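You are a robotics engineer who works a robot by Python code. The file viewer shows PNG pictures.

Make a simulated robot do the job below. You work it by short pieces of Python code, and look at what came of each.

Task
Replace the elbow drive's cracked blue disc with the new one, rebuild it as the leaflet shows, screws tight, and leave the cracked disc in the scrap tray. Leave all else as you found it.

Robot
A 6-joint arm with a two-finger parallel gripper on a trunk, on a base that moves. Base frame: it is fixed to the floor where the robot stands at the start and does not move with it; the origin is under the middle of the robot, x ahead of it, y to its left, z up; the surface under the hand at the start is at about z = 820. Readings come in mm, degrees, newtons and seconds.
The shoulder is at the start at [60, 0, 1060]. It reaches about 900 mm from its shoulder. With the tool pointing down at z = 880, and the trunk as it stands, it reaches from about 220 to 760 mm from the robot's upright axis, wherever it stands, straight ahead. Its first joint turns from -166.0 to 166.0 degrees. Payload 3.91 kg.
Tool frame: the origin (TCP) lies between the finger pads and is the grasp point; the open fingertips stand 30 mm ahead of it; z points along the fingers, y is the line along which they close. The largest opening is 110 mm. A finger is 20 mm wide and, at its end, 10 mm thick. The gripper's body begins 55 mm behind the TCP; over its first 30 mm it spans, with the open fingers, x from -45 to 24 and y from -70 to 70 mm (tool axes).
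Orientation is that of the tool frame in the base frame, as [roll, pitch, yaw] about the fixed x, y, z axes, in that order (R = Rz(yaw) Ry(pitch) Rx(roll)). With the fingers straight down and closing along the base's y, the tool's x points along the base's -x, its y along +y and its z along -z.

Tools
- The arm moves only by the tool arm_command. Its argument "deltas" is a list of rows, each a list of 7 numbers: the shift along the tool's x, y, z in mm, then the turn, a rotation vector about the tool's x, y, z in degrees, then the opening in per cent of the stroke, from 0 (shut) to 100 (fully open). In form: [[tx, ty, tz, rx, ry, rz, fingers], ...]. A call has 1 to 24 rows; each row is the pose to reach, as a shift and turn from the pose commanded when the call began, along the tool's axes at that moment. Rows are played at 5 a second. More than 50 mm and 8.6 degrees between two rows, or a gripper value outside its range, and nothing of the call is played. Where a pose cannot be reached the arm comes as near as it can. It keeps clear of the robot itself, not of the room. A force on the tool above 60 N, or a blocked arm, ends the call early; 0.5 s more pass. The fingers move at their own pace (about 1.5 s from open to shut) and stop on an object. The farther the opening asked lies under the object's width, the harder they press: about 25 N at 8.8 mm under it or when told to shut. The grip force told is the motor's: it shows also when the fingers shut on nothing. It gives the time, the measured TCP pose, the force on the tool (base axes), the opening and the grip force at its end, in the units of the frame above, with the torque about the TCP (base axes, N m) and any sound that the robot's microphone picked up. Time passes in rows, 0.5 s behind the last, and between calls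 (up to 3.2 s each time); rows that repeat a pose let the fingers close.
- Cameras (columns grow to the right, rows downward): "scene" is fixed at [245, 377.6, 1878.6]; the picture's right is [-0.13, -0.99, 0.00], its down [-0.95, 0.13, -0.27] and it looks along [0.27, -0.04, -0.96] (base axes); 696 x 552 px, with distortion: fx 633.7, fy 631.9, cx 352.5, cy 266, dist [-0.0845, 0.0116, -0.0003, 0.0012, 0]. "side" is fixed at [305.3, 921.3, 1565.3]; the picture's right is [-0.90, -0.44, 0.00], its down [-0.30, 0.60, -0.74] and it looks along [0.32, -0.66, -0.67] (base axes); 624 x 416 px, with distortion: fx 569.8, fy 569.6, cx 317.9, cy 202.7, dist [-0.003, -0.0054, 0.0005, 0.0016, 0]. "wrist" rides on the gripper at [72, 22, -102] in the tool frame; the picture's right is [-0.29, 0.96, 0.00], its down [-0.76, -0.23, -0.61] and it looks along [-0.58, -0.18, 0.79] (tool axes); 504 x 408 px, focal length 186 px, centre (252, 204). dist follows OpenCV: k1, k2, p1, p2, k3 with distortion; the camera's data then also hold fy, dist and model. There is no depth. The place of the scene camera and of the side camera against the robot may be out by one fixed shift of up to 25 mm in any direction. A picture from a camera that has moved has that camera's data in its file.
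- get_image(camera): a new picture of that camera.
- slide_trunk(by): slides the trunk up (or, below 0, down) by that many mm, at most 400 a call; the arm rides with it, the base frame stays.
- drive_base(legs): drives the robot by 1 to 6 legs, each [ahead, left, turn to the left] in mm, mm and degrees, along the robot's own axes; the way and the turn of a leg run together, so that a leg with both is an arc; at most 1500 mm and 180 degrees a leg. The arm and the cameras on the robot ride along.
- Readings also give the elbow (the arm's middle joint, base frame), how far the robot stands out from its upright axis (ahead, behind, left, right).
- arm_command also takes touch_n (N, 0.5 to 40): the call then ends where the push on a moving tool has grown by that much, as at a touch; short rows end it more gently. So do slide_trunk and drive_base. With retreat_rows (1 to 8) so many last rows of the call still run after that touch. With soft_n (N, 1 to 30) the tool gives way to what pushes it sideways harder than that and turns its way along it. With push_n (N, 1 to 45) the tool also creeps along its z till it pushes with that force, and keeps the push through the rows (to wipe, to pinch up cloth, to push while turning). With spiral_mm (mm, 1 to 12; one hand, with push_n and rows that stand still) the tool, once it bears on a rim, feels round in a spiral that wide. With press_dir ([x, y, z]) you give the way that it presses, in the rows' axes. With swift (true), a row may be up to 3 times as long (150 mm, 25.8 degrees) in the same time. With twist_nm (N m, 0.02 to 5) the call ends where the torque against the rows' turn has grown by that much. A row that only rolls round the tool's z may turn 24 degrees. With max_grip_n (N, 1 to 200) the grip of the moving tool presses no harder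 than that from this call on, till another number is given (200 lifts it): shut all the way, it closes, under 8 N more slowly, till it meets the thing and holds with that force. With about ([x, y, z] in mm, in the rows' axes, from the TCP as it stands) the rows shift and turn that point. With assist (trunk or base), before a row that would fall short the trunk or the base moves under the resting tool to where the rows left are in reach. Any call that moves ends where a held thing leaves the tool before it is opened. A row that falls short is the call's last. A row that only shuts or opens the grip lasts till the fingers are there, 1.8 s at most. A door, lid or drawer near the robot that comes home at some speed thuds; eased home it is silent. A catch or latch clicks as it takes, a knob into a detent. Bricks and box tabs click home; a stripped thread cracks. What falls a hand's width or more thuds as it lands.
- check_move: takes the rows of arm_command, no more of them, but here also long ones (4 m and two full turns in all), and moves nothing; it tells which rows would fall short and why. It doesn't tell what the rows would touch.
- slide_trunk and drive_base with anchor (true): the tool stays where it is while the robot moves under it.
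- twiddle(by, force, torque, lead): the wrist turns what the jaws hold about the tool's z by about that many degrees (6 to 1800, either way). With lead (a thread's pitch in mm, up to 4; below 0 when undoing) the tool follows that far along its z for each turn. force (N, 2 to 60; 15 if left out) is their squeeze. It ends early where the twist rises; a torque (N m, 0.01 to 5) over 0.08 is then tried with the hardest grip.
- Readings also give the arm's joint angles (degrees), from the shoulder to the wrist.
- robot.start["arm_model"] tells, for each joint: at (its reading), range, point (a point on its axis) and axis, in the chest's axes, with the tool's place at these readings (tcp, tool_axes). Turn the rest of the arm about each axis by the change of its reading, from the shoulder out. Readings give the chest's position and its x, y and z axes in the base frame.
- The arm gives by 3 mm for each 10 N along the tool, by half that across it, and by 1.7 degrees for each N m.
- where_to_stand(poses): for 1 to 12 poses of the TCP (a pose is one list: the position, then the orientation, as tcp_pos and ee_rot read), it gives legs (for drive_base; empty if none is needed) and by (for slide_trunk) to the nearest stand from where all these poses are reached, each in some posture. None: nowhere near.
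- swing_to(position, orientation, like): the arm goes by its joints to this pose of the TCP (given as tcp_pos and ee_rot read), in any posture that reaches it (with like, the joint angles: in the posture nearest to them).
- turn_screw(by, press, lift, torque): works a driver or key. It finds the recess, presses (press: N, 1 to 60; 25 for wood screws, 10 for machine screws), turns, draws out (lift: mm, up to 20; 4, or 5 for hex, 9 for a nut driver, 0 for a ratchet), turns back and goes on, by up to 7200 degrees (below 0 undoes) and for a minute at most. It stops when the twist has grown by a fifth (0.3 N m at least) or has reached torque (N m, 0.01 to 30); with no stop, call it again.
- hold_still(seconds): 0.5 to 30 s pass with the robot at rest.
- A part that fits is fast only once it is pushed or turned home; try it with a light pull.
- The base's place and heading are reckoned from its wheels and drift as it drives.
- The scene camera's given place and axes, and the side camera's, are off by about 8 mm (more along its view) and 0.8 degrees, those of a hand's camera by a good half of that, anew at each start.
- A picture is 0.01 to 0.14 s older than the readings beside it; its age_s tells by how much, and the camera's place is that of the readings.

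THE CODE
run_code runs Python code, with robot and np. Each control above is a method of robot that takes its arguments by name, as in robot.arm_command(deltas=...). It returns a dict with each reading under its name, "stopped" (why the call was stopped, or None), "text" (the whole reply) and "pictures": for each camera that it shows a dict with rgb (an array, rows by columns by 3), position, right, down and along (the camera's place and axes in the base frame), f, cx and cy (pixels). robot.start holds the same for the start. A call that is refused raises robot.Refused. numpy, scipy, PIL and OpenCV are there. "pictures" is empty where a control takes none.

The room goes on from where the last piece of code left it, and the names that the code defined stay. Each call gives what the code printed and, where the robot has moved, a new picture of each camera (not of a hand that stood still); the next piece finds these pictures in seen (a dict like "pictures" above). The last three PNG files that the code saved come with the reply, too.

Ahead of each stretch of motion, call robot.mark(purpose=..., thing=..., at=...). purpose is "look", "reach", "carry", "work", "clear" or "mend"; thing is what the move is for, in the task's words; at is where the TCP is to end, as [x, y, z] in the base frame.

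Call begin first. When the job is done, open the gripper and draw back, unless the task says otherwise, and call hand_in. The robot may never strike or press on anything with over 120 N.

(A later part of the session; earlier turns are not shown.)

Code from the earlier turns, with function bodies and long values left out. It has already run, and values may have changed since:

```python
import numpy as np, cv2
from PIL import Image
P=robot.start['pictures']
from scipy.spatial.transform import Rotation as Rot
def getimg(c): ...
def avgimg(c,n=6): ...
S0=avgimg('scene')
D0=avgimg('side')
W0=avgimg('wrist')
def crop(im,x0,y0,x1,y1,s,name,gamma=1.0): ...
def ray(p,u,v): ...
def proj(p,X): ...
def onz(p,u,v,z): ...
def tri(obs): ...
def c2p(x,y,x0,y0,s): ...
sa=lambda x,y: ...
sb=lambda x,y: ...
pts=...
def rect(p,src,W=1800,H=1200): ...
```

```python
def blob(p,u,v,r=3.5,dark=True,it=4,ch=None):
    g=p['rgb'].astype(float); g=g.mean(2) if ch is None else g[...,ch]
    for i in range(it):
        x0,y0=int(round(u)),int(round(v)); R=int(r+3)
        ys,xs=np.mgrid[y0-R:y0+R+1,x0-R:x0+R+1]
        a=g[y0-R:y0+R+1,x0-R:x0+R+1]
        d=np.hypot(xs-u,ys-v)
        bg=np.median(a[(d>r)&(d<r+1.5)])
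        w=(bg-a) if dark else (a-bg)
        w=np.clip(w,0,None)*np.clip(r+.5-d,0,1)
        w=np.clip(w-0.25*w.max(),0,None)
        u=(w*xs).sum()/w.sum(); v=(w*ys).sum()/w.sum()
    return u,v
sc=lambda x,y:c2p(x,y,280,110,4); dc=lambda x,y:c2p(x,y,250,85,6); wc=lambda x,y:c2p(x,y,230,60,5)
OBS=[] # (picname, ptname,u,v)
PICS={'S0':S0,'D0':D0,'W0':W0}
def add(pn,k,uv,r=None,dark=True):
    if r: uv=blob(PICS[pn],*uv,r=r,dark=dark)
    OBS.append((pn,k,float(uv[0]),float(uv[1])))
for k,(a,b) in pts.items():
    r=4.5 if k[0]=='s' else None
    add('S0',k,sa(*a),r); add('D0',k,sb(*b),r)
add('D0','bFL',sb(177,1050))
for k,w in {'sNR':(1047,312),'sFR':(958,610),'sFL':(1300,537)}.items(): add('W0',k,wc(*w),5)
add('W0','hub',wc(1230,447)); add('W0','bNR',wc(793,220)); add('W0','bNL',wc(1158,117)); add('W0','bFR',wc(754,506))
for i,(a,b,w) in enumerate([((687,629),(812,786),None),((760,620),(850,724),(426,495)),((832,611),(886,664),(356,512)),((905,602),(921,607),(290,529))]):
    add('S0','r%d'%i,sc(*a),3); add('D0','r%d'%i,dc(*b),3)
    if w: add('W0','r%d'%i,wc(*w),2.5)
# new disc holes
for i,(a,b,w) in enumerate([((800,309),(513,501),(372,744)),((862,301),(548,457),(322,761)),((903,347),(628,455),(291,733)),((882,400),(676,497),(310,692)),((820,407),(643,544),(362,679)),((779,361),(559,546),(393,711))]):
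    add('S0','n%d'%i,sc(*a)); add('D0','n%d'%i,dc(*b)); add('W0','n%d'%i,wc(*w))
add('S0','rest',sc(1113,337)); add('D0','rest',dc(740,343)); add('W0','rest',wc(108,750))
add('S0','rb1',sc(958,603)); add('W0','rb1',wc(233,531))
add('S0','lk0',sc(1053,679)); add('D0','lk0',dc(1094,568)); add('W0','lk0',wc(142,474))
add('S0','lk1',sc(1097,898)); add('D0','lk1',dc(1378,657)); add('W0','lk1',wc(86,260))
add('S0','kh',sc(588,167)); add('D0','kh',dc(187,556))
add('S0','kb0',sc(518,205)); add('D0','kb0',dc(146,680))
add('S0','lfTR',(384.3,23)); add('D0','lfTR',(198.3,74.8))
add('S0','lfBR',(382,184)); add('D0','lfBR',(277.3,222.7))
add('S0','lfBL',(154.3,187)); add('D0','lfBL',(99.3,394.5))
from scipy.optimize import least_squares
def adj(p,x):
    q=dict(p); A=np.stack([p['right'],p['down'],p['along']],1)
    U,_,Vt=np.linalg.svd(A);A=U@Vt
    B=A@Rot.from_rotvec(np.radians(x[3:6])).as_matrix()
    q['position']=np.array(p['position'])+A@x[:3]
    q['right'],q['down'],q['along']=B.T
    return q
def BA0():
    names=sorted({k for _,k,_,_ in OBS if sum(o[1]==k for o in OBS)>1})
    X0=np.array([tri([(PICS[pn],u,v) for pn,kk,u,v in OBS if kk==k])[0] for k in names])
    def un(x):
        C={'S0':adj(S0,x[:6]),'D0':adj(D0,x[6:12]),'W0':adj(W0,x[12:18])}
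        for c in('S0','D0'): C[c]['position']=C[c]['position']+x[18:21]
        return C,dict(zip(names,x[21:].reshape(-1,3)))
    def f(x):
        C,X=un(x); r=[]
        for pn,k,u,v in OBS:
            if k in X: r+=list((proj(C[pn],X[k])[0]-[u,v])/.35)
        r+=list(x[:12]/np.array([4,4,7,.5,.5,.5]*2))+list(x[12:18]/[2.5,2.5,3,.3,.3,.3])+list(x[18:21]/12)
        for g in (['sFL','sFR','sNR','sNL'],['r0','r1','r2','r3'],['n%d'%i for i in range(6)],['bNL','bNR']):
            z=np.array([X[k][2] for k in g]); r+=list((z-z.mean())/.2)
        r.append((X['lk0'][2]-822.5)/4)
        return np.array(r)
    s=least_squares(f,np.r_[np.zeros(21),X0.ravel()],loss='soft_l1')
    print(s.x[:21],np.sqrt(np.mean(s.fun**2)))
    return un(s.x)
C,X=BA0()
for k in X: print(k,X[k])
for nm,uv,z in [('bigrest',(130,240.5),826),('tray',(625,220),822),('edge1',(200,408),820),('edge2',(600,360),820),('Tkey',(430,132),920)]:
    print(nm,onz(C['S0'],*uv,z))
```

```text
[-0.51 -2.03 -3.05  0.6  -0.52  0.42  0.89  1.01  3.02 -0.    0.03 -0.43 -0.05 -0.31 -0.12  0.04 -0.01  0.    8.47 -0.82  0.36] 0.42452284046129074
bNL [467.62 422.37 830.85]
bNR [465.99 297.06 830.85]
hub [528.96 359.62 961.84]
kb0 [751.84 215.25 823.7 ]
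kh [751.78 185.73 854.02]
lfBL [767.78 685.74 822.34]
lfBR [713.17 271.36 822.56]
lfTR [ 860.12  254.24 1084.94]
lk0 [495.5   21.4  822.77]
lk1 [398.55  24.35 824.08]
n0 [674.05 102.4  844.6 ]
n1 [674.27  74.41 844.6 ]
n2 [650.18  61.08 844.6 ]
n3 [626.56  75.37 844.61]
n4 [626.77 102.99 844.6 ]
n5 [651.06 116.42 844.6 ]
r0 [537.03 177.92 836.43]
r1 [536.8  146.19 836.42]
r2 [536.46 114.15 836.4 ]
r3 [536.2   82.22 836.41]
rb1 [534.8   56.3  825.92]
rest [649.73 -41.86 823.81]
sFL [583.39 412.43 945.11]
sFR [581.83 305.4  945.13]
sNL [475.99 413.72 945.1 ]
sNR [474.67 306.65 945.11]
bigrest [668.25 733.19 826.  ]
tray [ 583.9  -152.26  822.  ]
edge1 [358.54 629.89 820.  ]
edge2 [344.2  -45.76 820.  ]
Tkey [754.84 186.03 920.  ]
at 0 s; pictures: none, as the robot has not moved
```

```python
crop(S0['rgb'],90,330,696,552,3,'a.png',.7)
crop(S0['rgb'],395,115,465,180,14,'b.png',.8)
crop(D0['rgb'],252,128,308,210,14,'c.png',.8)
for uv in [(178,416),(540,370),(560,366),(150,414)]: print(uv,onz(C['S0'],*uv,0))
poses=[[752,186,916,180,0,-90],[752,186,1000,180,0,-90],[668,733,870,180,0,180],[584,-152,860,180,0,180],[650,-42,870,180,0,180],[475,307,1050,180,0,180],[529,360,920,180,0,180]]
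r=robot.where_to_stand(poses=poses); print(r)
```

```text
(178, 416) [423.84 891.76   0.  ]
(540, 370) [ 410.67 -185.95    0.  ]
(560, 366) [ 413.56 -248.03    0.  ]
(150, 414) [440.13 974.66   0.  ]
{'stopped': None, 'text': 'legs: [[150.0, 300.0, 0.0]]\nby: 0.0', 'legs': [[150.0, 300.0, 0.0]], 'by': 0.0, 'pictures': {}}
at 0 s; pictures: scene, wrist, side, a.png, b.png, c.png
```

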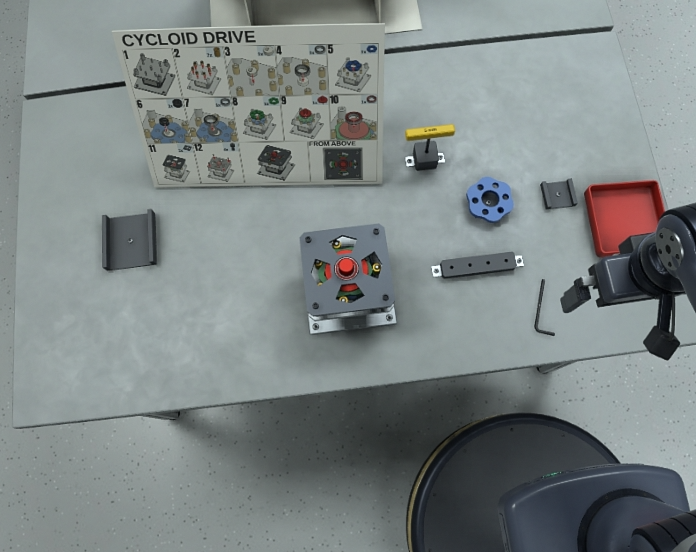

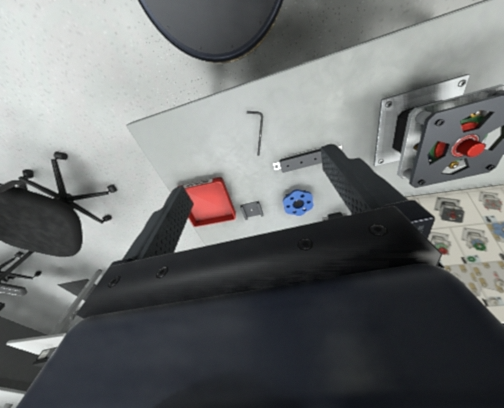

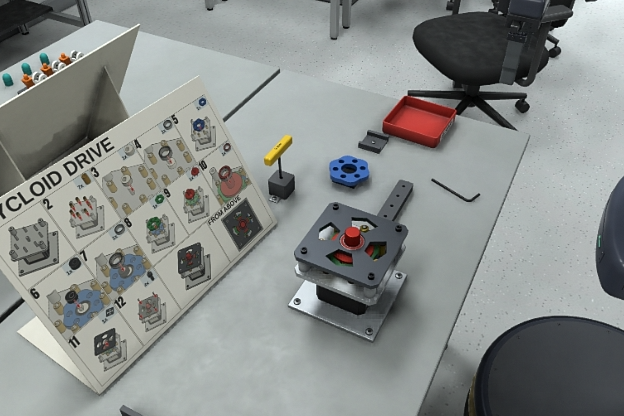

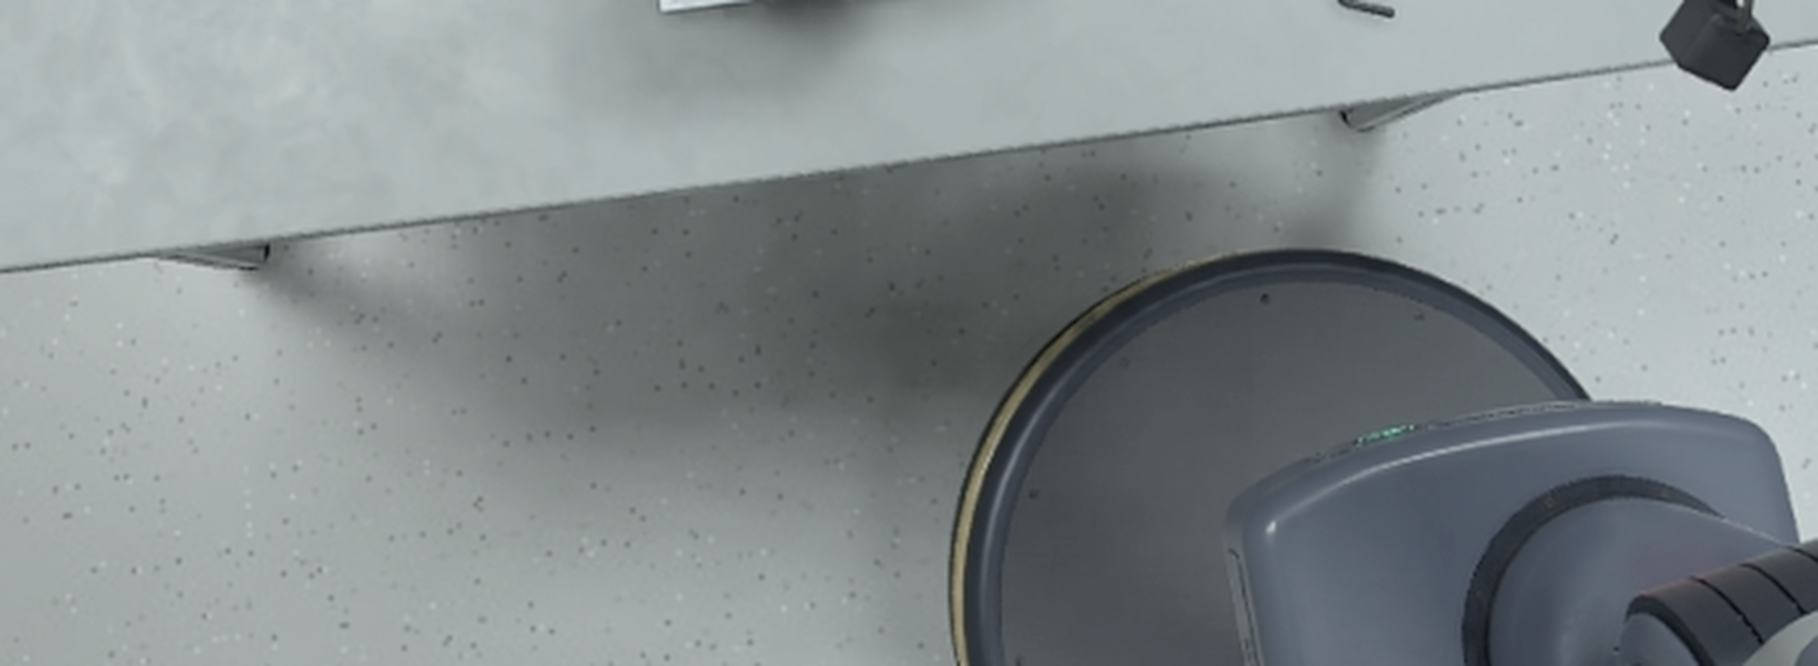

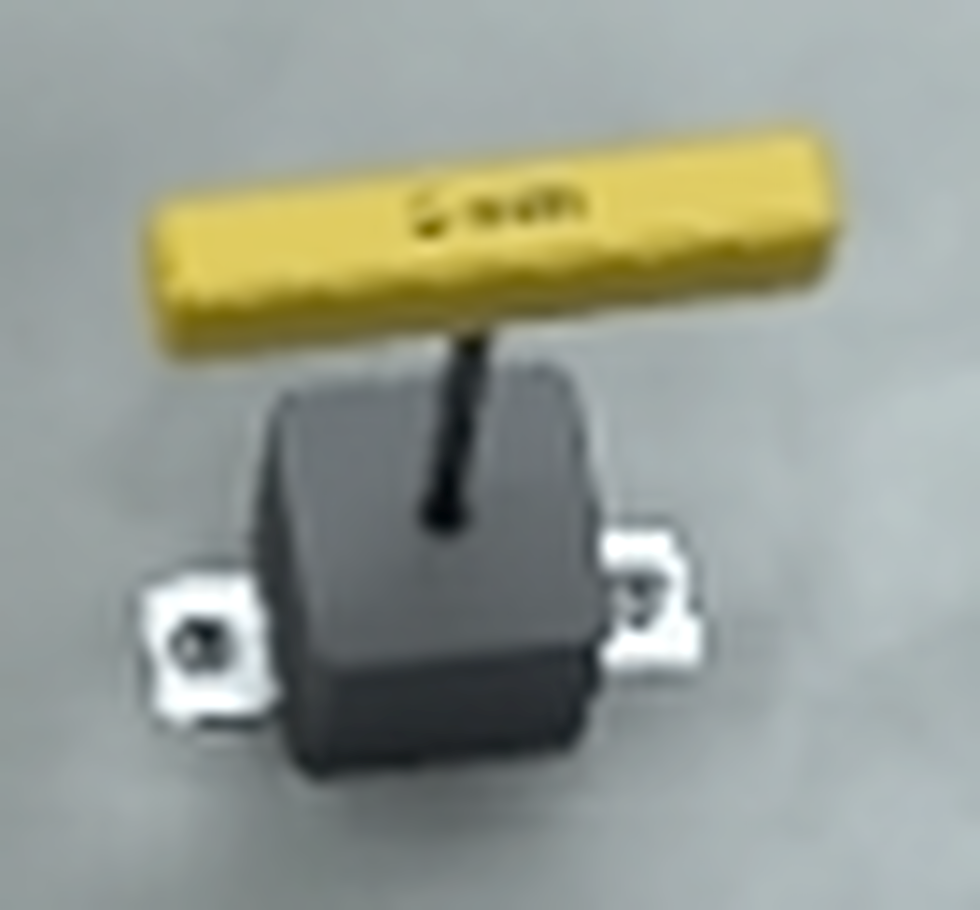

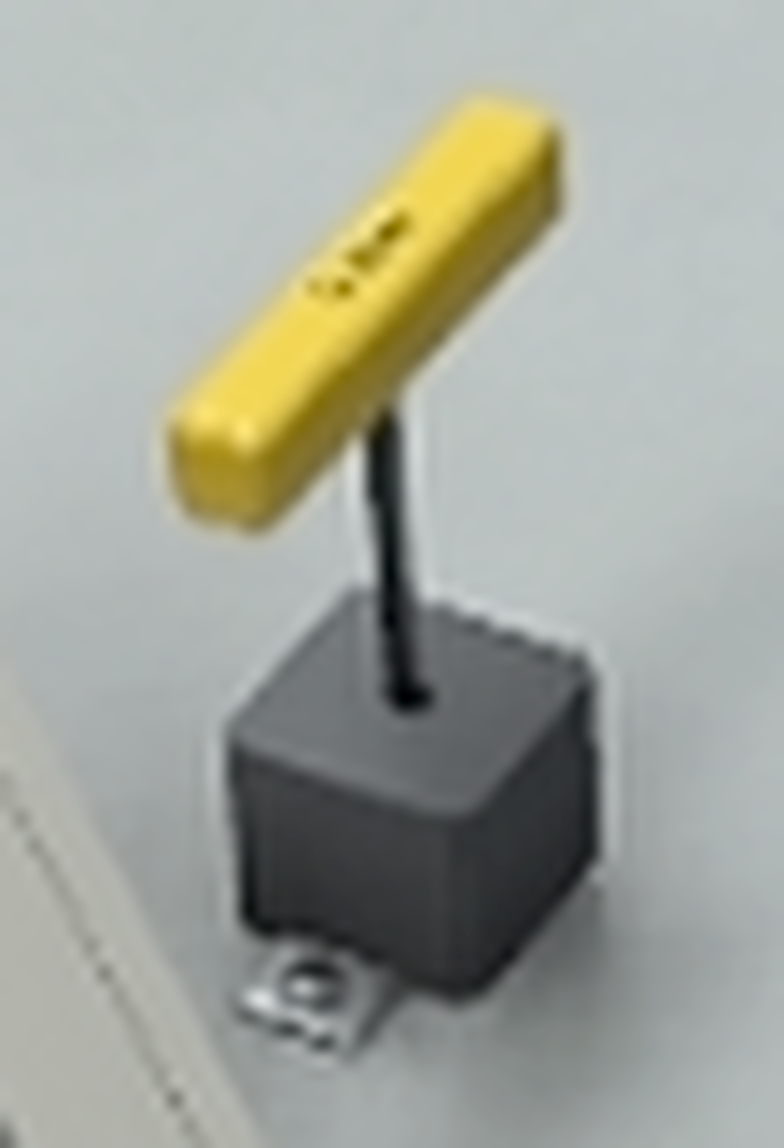

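```python
ka=lambda x,y:c2p(x,y,395,115,14); kb=lambda x,y:c2p(x,y,252,128,14)
for a,b in [((495,217),(367,268)),((158,257),(212,430)),((830,177),(522,105)),((180,358),(262,532)),((822,285),(563,212))]:
    print(tri([(C['S0'],*ka(*a)),(C['D0'],*kb(*b))]))
LOG=[]
def show(r):
    LOG.append({k:v for k,v in r.items() if k!='pictures'})
    print(r['text'])
robot.mark(purpose='reach',thing='stand at the elbow drive, in reach of the T-key',at=[506,348,1140])
r=robot.drive_base(legs=[[110,310,0]]); show(r)
```

```text
(array([754.42, 187.14, 927.96]), [0.03, 0.03])
(array([753.96, 228.42, 929.61]), [0.12, 0.12])
(array([753.46, 146.36, 928.8 ]), [0.25, 0.25])
(array([749.21, 225.31, 912.23]), [0.24, 0.24])
(array([747.59, 146.18, 912.62]), [0.15, 0.15])
t: 2.4
tcp_pos: [505.2, 343.0, 1140.9]
ee_rot: [-179.9, 0.0, 179.7]
force: [-0.1, 0.0, -0.7]
wrist_torque: [-0.02, 0.0, -0.03]
finger_gap: 109.8
finger_force: 0.0
joint angles: [-6.4, 6.3, 0.0, 92.2, 0.0, 81.6, 6.3]
elbow: [177.6, 309.0, 1426.3]
trunk travel left (down, up): [-500.0, 90.0]
robot x, y, heading: [110.8, 308.9, -0.3]
stands out: [441.0, 296.0, 296.0, 296.0]
chest position: [108.6, 309.1, 1059.3]
chest axes: [[1.0, -0.0062, -0.0003], [0.0062, 1.0, -0.0006], [0.0003, 0.0006, 1.0]]
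at 2 s; pictures: scene, wrist, side
```

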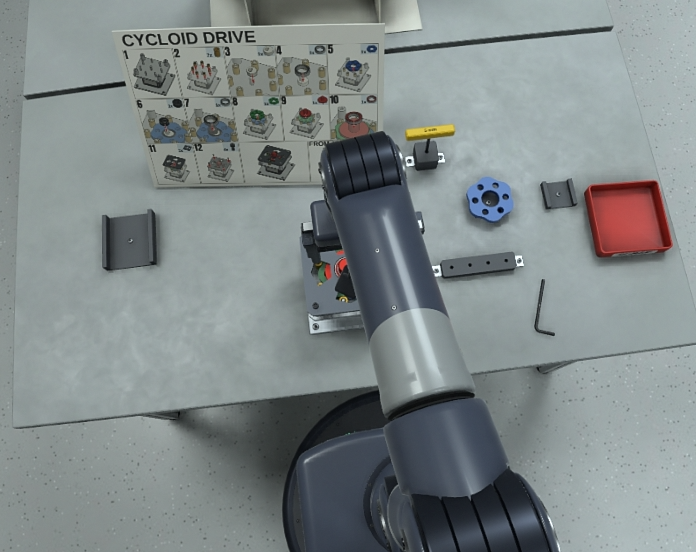

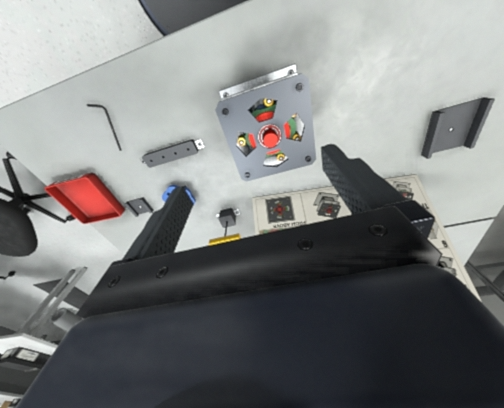

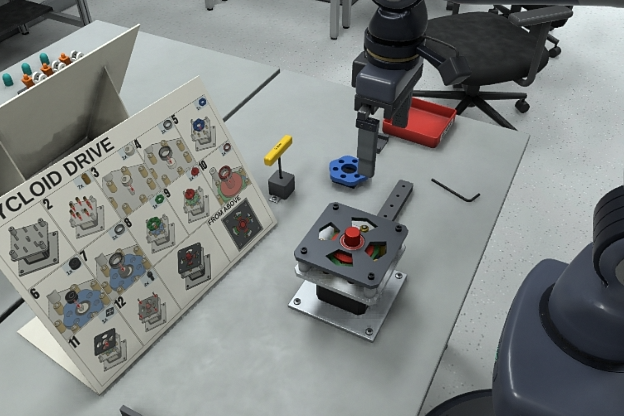

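```python
W1=avgimg('wrist'); D1=avgimg('side'); S1=avgimg('scene')
PICS['W1']=W1
print({k:v for k,v in W1.items() if k!='rgb'})
r=robot.get_image(camera='wrist'); print({k:v for k,v in r.items() if k!='pictures'})
def overlay(p,P3,x0,y0,x1,y1,s,name,gamma=.8,lab=True):
    a=cv2.resize(p['rgb'][y0:y1,x0:x1],None,fx=s,fy=s,interpolation=cv2.INTER_LANCZOS4)
    a=np.ascontiguousarray((255*(a/255.)**gamma).astype(np.uint8))
    for k,v in P3.items():
        uv=proj(p,v)
        q=(uv-[x0,y0]+.5)*s-.5
        if not np.all(np.isfinite(q)) or np.abs(q).max()>1e5: continue
        if len(q)==1:
            c=tuple(np.round(q[0]).astype(int).tolist())
            cv2.drawMarker(a,c,(255,0,255),cv2.MARKER_CROSS,11,1)
            if lab: cv2.putText(a,k,(c[0]+8,c[1]-8),0,.45,(255,0,255),1)
        else: cv2.polylines(a,[np.round(q*16).astype(np.int32)],False,(255,0,255),1,cv2.LINE_AA,4)
    Image.fromarray(a).save(name)
overlay(W1,X,200,50,330,190,10,'a.png')
overlay(W1,X,70,90,260,250,8,'b.png')
crop(D1['rgb'],320,0,480,190,7,'c.png',.7)
```

```text
noise 11.218025447530982
noise 1.1203468560377265
noise 1.0816092362438188
{'position': array([ 432.8,  365.5, 1242.2]), 'right': array([ 0.3 ,  0.96, -0.  ]), 'down': array([ 0.76, -0.23,  0.61]), 'along': array([ 0.58, -0.18, -0.79]), 'f': 186.2, 'cx': 252.0, 'cy': 204.0, 'age_s': 0.114}
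{'stopped': None, 'text': 'taken', 'taken': ''}
at 2 s; pictures: a.png, b.png, c.png
```

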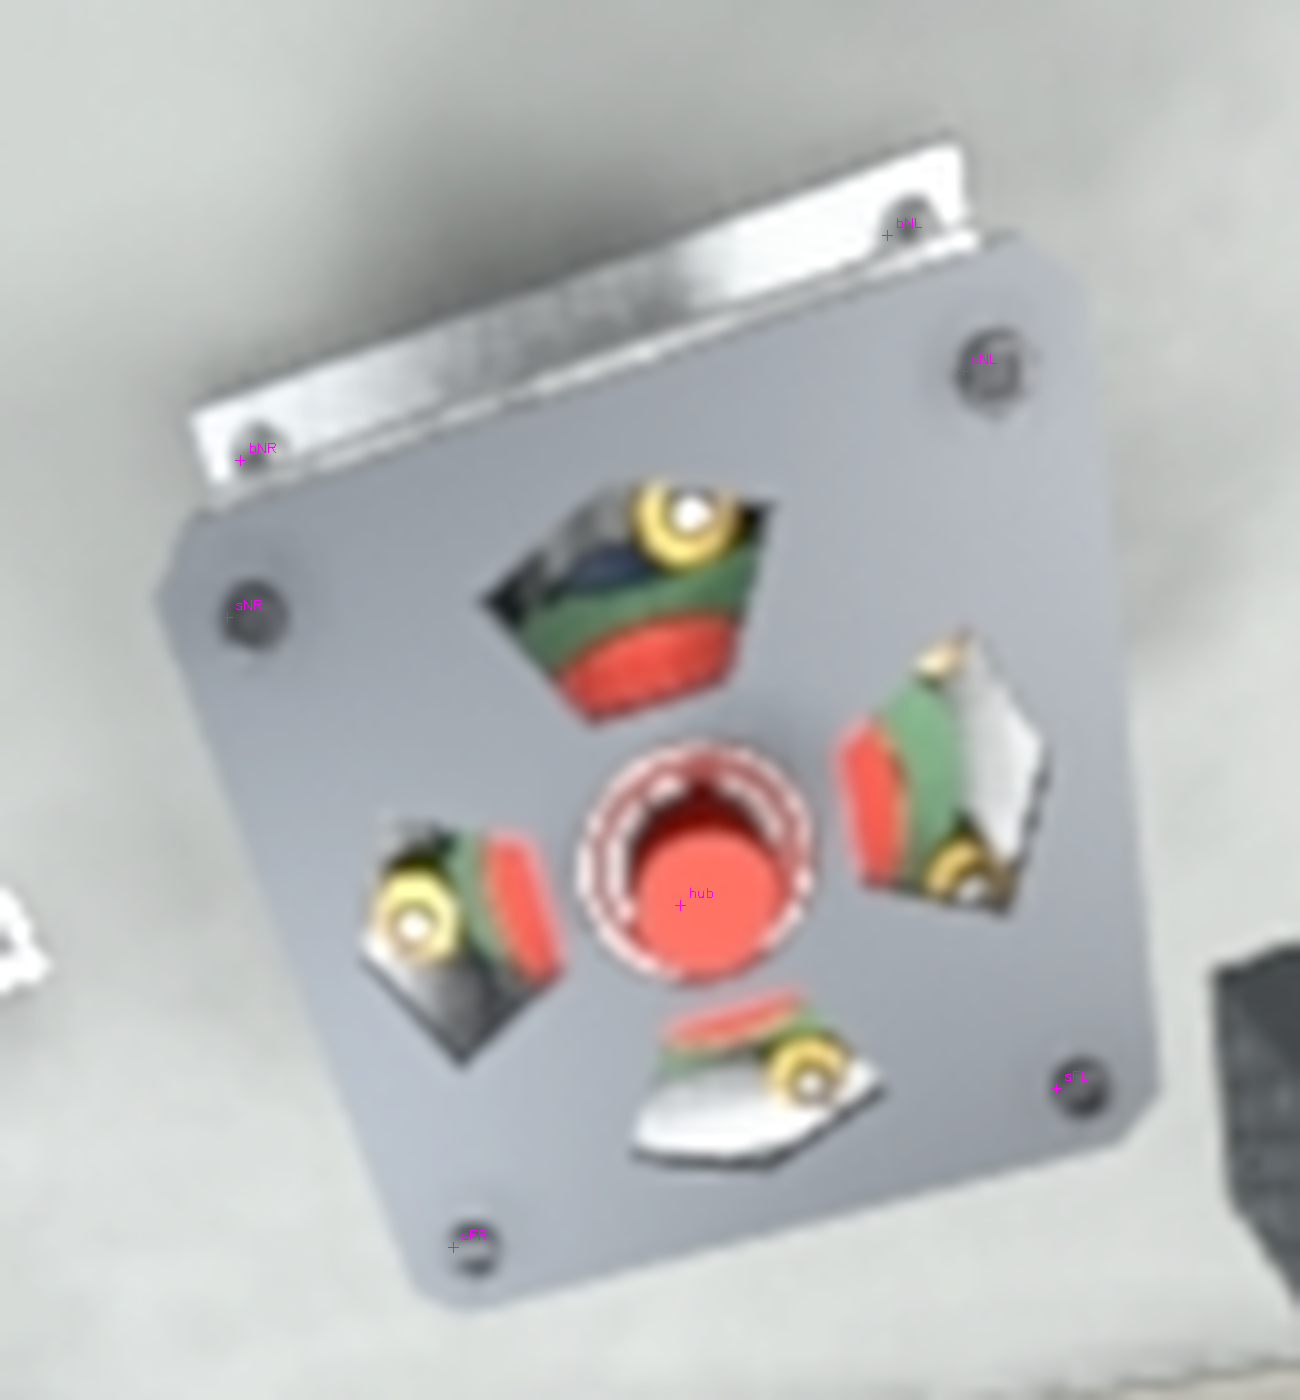

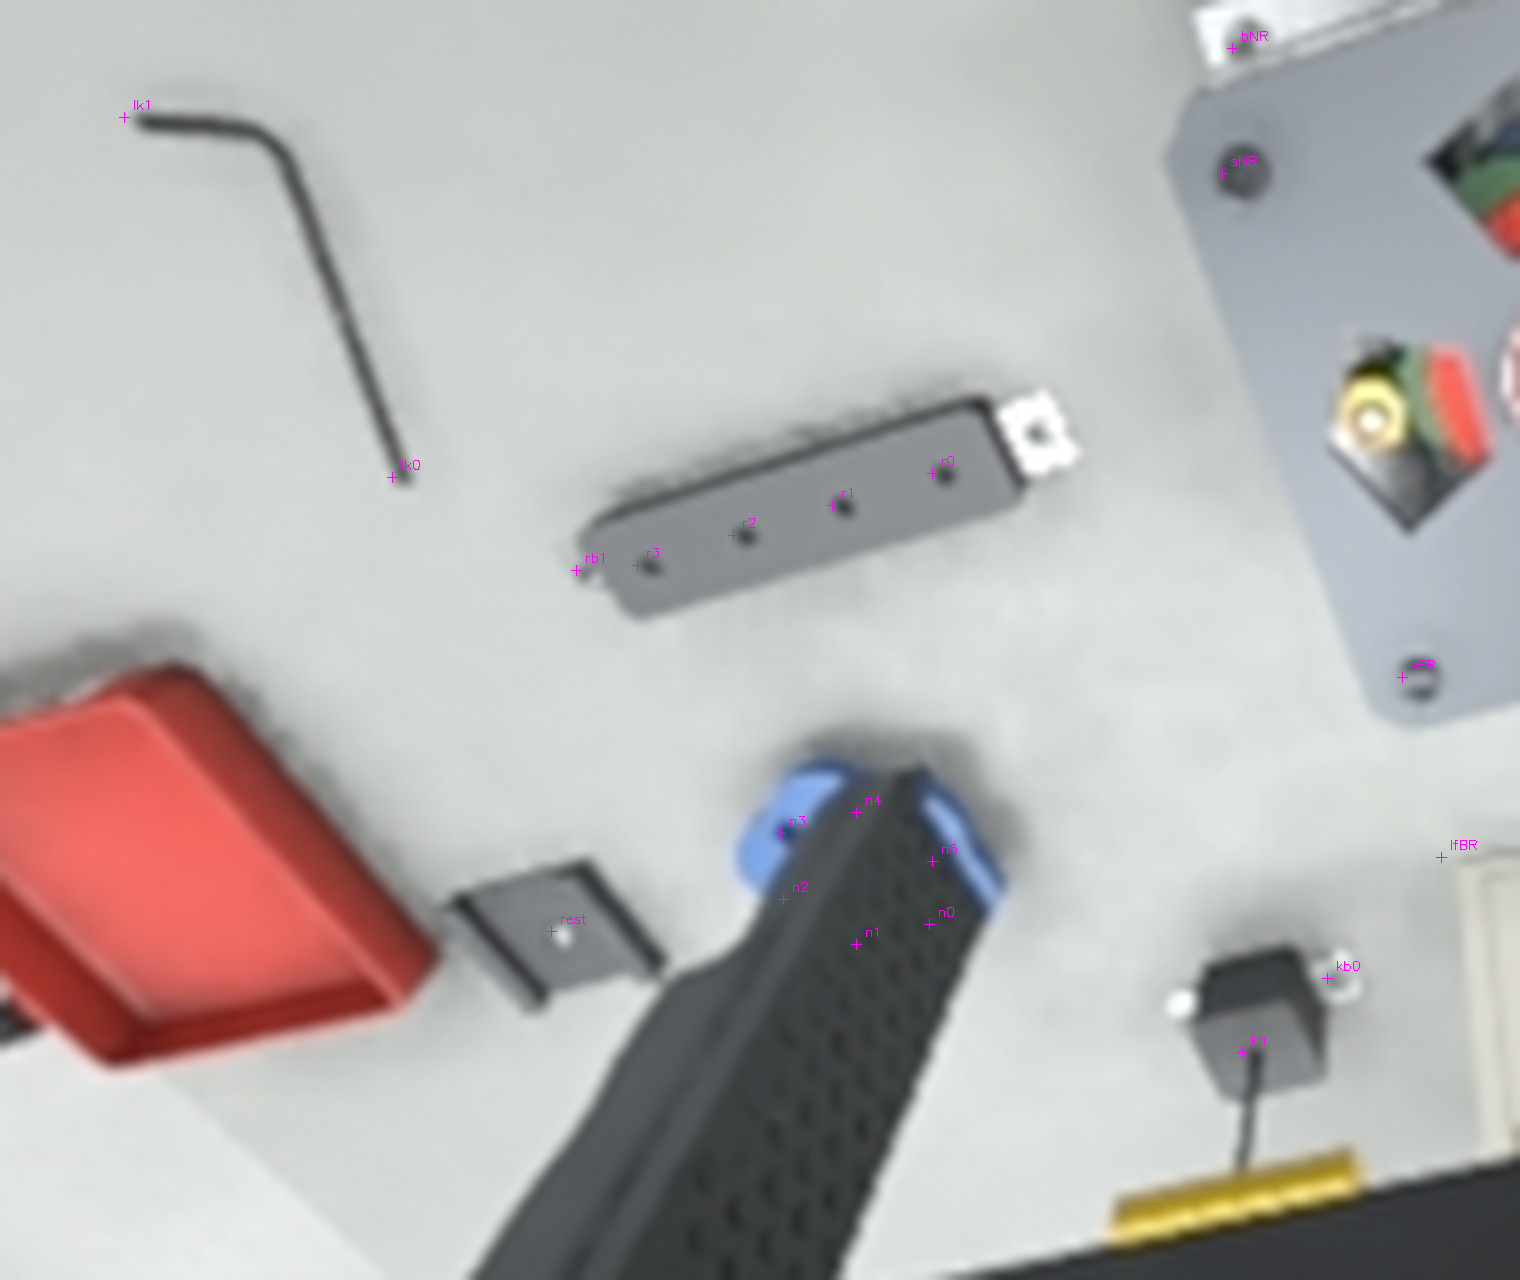

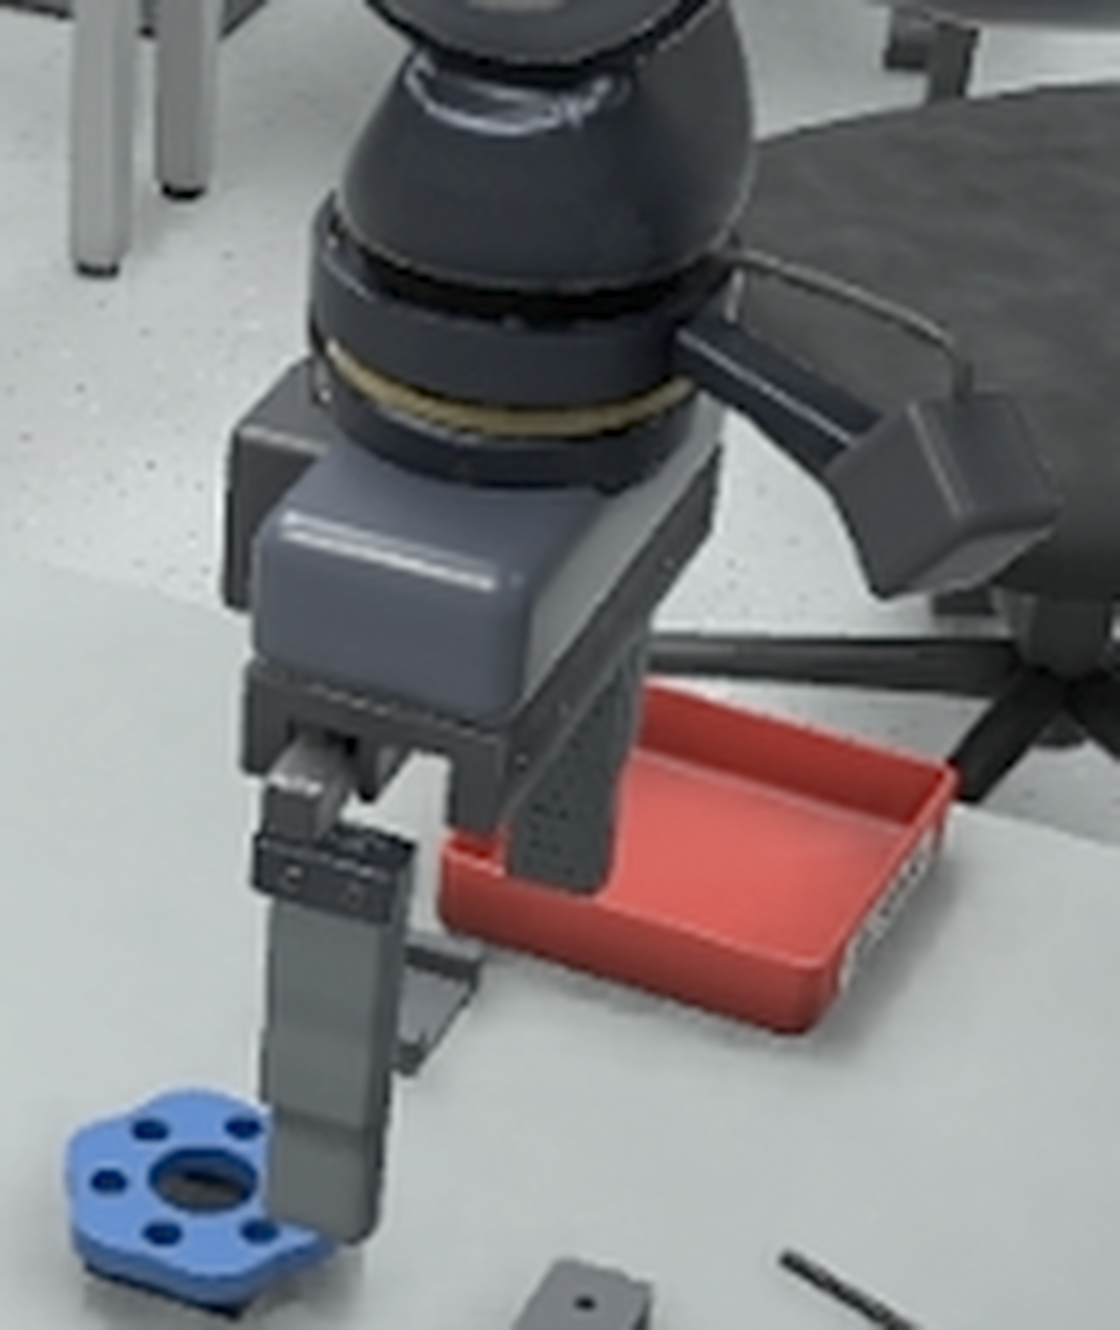

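```python
ps=[getimg('wrist') for i in range(4)]
print([round(float(p['rgb'].mean()),1) for p in ps],[p['position'] for p in ps])
W1=ps[-1]; PICS['W1']=W1
def pose(r):
    T=np.eye(4); T[:3,3]=r['tcp_pos']; T[:3,:3]=Rot.from_euler('xyz',r['ee_rot'],degrees=True).as_matrix(); return T
def camT(p):
    T=np.eye(4); A=np.stack([p['right'],p['down'],p['along']],1); U,_,Vt=np.linalg.svd(A); T[:3,:3]=U@Vt; T[:3,3]=p['position']; return T
np.set_printoptions(precision=3)
print(np.linalg.inv(pose(robot.start))@camT(W0)); print(np.linalg.inv(pose(LOG[-1]))@camT(W1))
def camfrom(T,p=None):
    q=dict(p) if p else {'f':186.2,'cx':252.,'cy':204.}
    q['position']=T[:3,3]; q['right'],q['down'],q['along']=T[:3,:3].T; return q
HE0=np.linalg.inv(pose(robot.start))@camT(W0)
HE0[:3,3]=[72,22,-102]
def fingers(g):
    d={}
    for s in(1,-1):
        d['f%d'%s]=[[10,s*g/2,-40],[10,s*g/2,30],[-10,s*g/2,30],[-10,s*g/2,-40]]
        d['t%d'%s]=[[10,s*g/2,30],[10,s*(g/2+10),30],[10,s*(g/2+10),10]]
    return d
overlay(camfrom(HE0,W1),fingers(109.8),300,130,420,230,10,'a.png',.5)
overlay(camfrom(HE0,W1),fingers(109.8),110,170,230,270,10,'b.png',.5)
```

```text
[126.2, 120.6, 127.7, 118.8] [array([ 432.8,  365.5, 1242.2]), array([ 432.8,  365.5, 1242.2]), array([ 432.8,  365.5, 1242.2]), array([ 432.8,  365.5, 1242.2])]
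[[  -0.288   -0.761   -0.581   71.236]
 [   0.958   -0.229   -0.175   20.476]
 [   0.      -0.607    0.795 -103.1  ]
 [   0.       0.       0.       1.   ]]
[[  -0.29    -0.76    -0.581   72.517]
 [   0.957   -0.23    -0.177   21.944]
 [   0.      -0.607    0.795 -101.338]
 [   0.       0.       0.       1.   ]]
at 2 s; pictures: a.png, b.png
```

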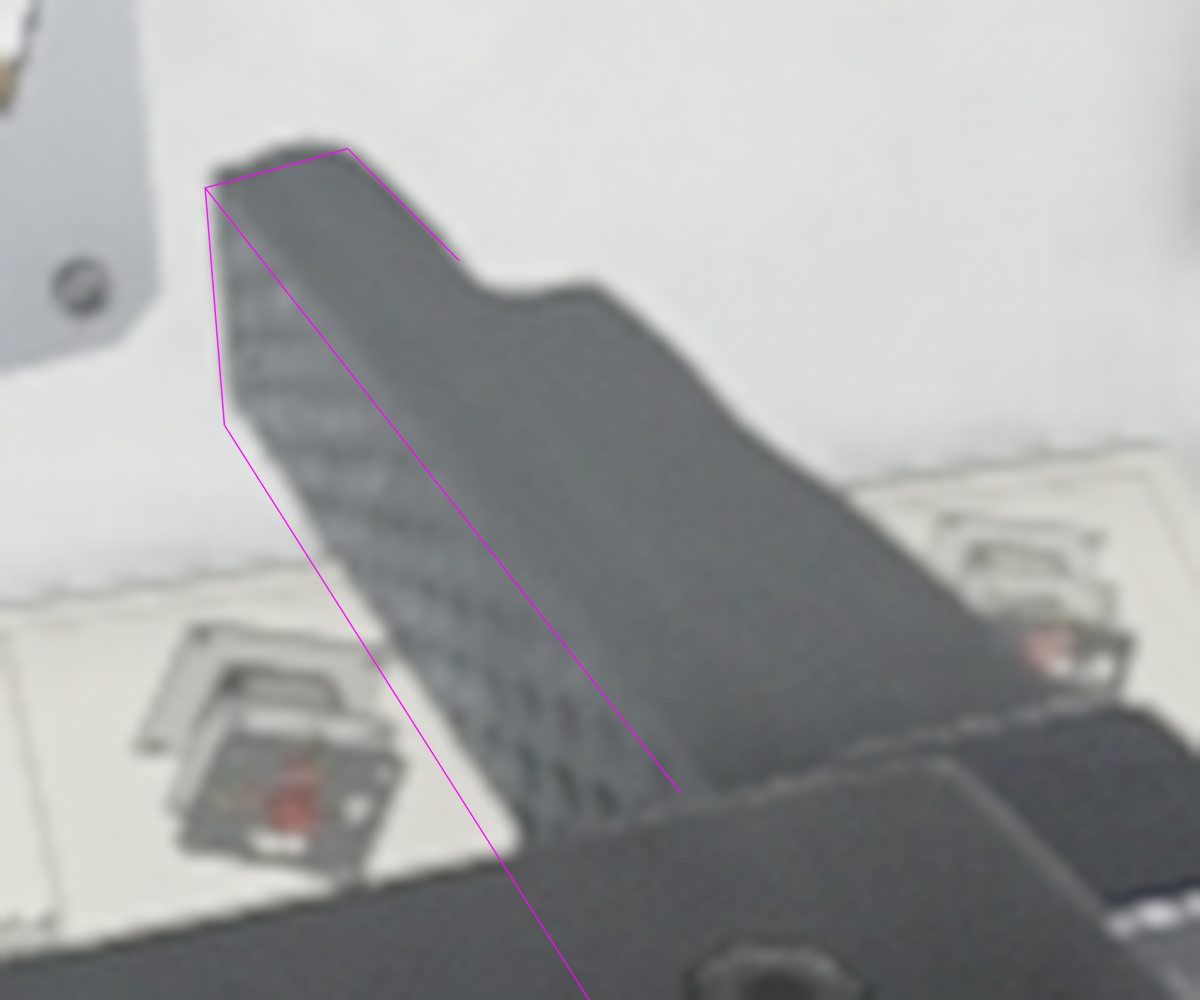

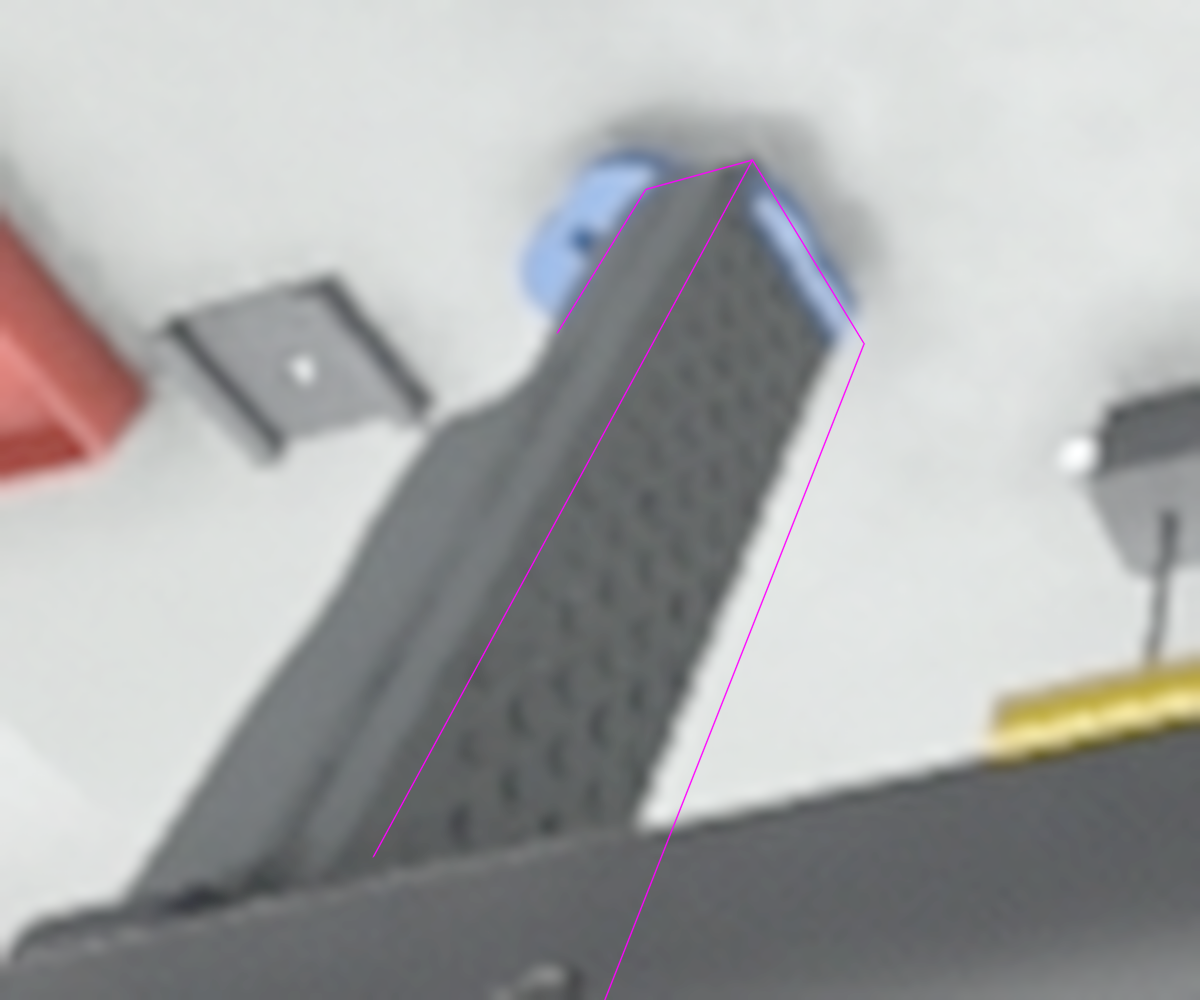

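```python
def TT(x,y,z,yaw,tilt=None):
    T=np.eye(4); T[:3,3]=[x,y,z]; R=Rot.from_euler('xyz',[180,0,yaw],degrees=True)
    if tilt is not None: R=Rot.from_rotvec(np.radians([tilt[0],tilt[1],0]))*R
    T[:3,:3]=R.as_matrix(); return T
def xyzyaw(T):
    z=T[:3,2]
    return np.r_[T[:3,3],np.degrees(np.arctan2(T[1,0],T[0,0]))%360,np.degrees(z[1]),np.degrees(-z[0])]
ST={'cmd':TT(505.0,343.1,1140.7,179.7),'g':100.}
def row(T,g,T0=None):
    D=np.linalg.inv(ST['cmd'] if T0 is None else T0)@T
    return [float(v) for v in list(D[:3,3])+list(Rot.from_matrix(D[:3,:3]).as_rotvec(degrees=True))+[g]]
def plan(wps,g=None,v=42.,w=7.5,rad=25.,gspan=(0,.7),rspan=(0,1.),acc=14.):
    """wps: list of 4x4; position passes the waypoints with rounded corners; orientation goes to the last one"""
    T0=ST['cmd']; Pn=[T0[:3,3]]+[T[:3,3] for T in wps]
    pts=[Pn[0]]
    for i in range(1,len(Pn)-1):
        a,b,c=Pn[i-1:i+2]; la=np.linalg.norm(b-a); lc=np.linalg.norm(c-b)
        r_=min(rad,la*.5,lc*.5); p0=b+(a-b)/max(la,1e-9)*r_; p1=b+(c-b)/max(lc,1e-9)*r_
        for t in np.linspace(0,1,9): pts.append((1-t)**2*p0+2*t*(1-t)*b+t*t*p1)
    pts.append(Pn[-1]); pts=np.array(pts)
    s=np.r_[0,np.cumsum(np.linalg.norm(np.diff(pts,axis=0),axis=1))]; L=s[-1]
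    rv=Rot.from_matrix(wps[-1][:3,:3]@T0[:3,:3].T).as_rotvec(degrees=True); A=np.linalg.norm(rv)
    g=ST['g'] if g is None else g
    for n in range(1,200):
        k=np.arange(1,n+1); st=np.minimum(np.minimum(k,n+1-k)*acc,v)
        if st.sum()<L: continue
        u=np.cumsum(st)/st.sum(); ur=np.clip((u-rspan[0])/(rspan[1]-rspan[0]),0,1)
        if np.max(np.diff(np.r_[0,ur]))*A<=w: break
    out=[]
    for ui,uri in zip(u,ur):
        T=np.eye(4); T[:3,3]=[np.interp(ui*L,s,pts[:,j]) for j in range(3)] if L>1e-6 else Pn[-1]
        T[:3,:3]=Rot.from_rotvec(rv*uri,degrees=True).as_matrix()@T0[:3,:3]
        f=np.clip((ui-gspan[0])/(gspan[1]-gspan[0]),0,1)
        out.append((T,ST['g']+(g-ST['g'])*f))
    return out
def brief(r):
    LOG.append({k:v for k,v in r.items() if k!='pictures'})
    skip=('joint','elbow','trunk','robot x','stands','chest')
    print(' | '.join(l for l in r['text'].split('\n') if not l.startswith(skip)), '| stopped:',r['stopped'])
def play(seq,quiet=False,**kw):
    r=None
    while seq:
        part,seq=seq[:24],seq[24:]
        r=robot.arm_command(deltas=[row(T,g) for T,g in part],**kw)
        if not quiet or r['stopped']: brief(r)
        else: LOG.append({k:v for k,v in r.items() if k!='pictures'})
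        ST['g']=part[-1][1]; ST['last']=r
        if r['stopped']:
            ST['cmd']=pose(r); print('!! stopped, cmd set from reading'); return r
        ST['cmd']=part[-1][0]
    return r
def go(*wps,**kw):
    pk={k:kw.pop(k) for k in list(kw) if k in('g','v','w','rad','gspan','rspan','acc')}
    return play(plan(list(wps),**pk),**kw)
def wpic(name,n=4):
    ps=[getimg('wrist') for i in range(n)]
    p=dict(ps[-1]); p['rgb']=np.clip(np.mean([q['rgb'].astype(float) for q in ps],0)+.5,0,255).astype(np.uint8)
    p['cmd']=ST['cmd'].copy(); p['read']=pose(LOG[-1]); p['gap']=LOG[-1]['finger_gap']; PICS[name]=p
    print(name,'cmd',xyzyaw(p['cmd']),'\n  read-cmd',xyzyaw(p['read'])-xyzyaw(p['cmd']),'cam-cmd',xyzyaw(camT(p)@np.linalg.inv(HE0))-xyzyaw(p['cmd']))
    return p
def fpic(c,name,n=4):
    ps=[getimg(c) for i in range(n)]
    p=dict(ps[-1]); p['rgb']=np.clip(np.mean([q['rgb'].astype(float) for q in ps],0)+.5,0,255).astype(np.uint8)
    p['cmd']=ST['cmd'].copy(); PICS[name]=p; return p
W1=wpic('W1'); PICS['D1']=D1; D1['cmd']=ST['cmd'].copy()
seq=plan([TT(753,191,1030,269.7),TT(753,191,985,269.7)],g=45,rspan=(0,.8),rad=40)
print(len(seq), robot.check_move(deltas=[row(T,g) for T,g in seq])['text'])
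robot.mark(purpose='reach',thing='T-key',at=[753,191,920])
r=play(seq)
W2=wpic('W2'); D2=fpic('side','D2'); S2=fpic('scene','S2')
```

```text
W1 cmd [ 505.   343.1 1140.7  179.7    0.    -0. ] 
  read-cmd [ 0.2   -0.1    0.2    0.    -0.1    0.001] cam-cmd [-0.347 -0.365 -0.436 -0.139 -0.12  -0.013]
18 every row is in reach
t: 7.1 | tcp_pos: [754.3, 192.4, 984.9] | ee_rot: [179.8, 0.1, -90.2] | force: [0.2, -0.2, 0.0] | wrist_torque: [-0.01, -0.01, 0.0] | finger_gap: 50.2 | finger_force: 0.1 | stopped: None
W2 cmd [753.  191.  985.  269.7   0.    0. ] 
  read-cmd [ 1.3    1.4   -0.1    0.1    0.101  0.2  ] cam-cmd [ 2.871 -0.9    0.786 -0.012  0.124  0.18 ]
at 7 s; pictures: scene, wrist, side
```

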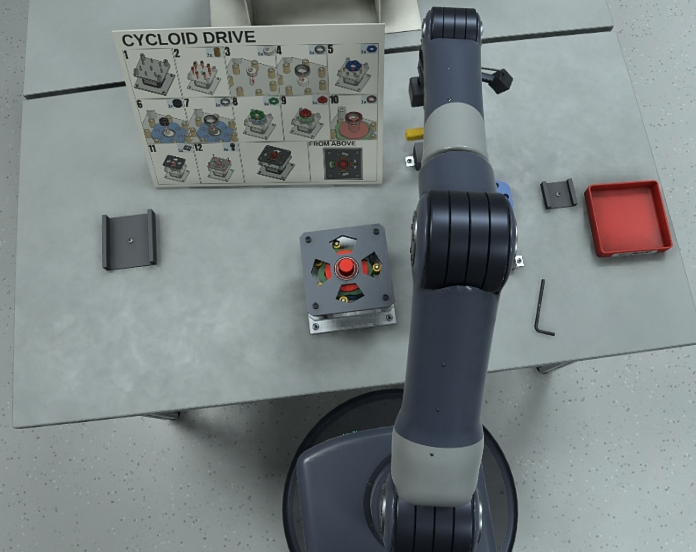

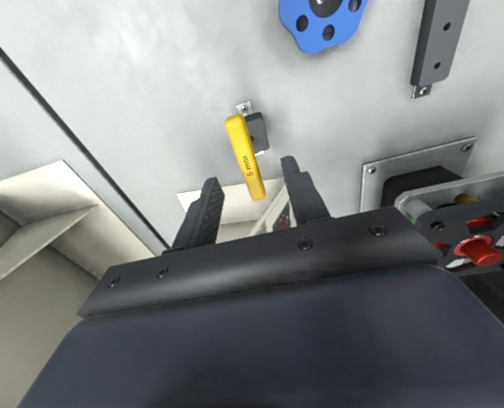

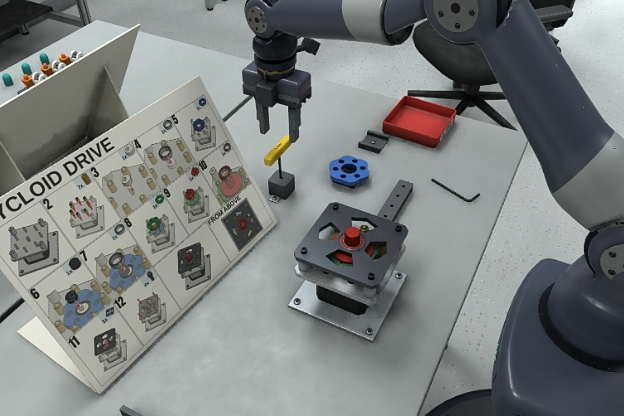

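```python
HE=HE0.copy()
def wcam(p,HE_=None): return camfrom(p['cmd']@(HE if HE_ is None else HE_),p)
X2={k:v+[0,4,0] for k,v in X.items()}
overlay(wcam(W2),X2,195,90,305,215,10,'a.png')
overlay(wcam(W2),X2,270,0,480,110,8,'b.png')
overlay(wcam(W2),X2,350,125,504,285,9,'c.png',.55)
```

```text
at 7 s; pictures: a.png, b.png, c.png
```

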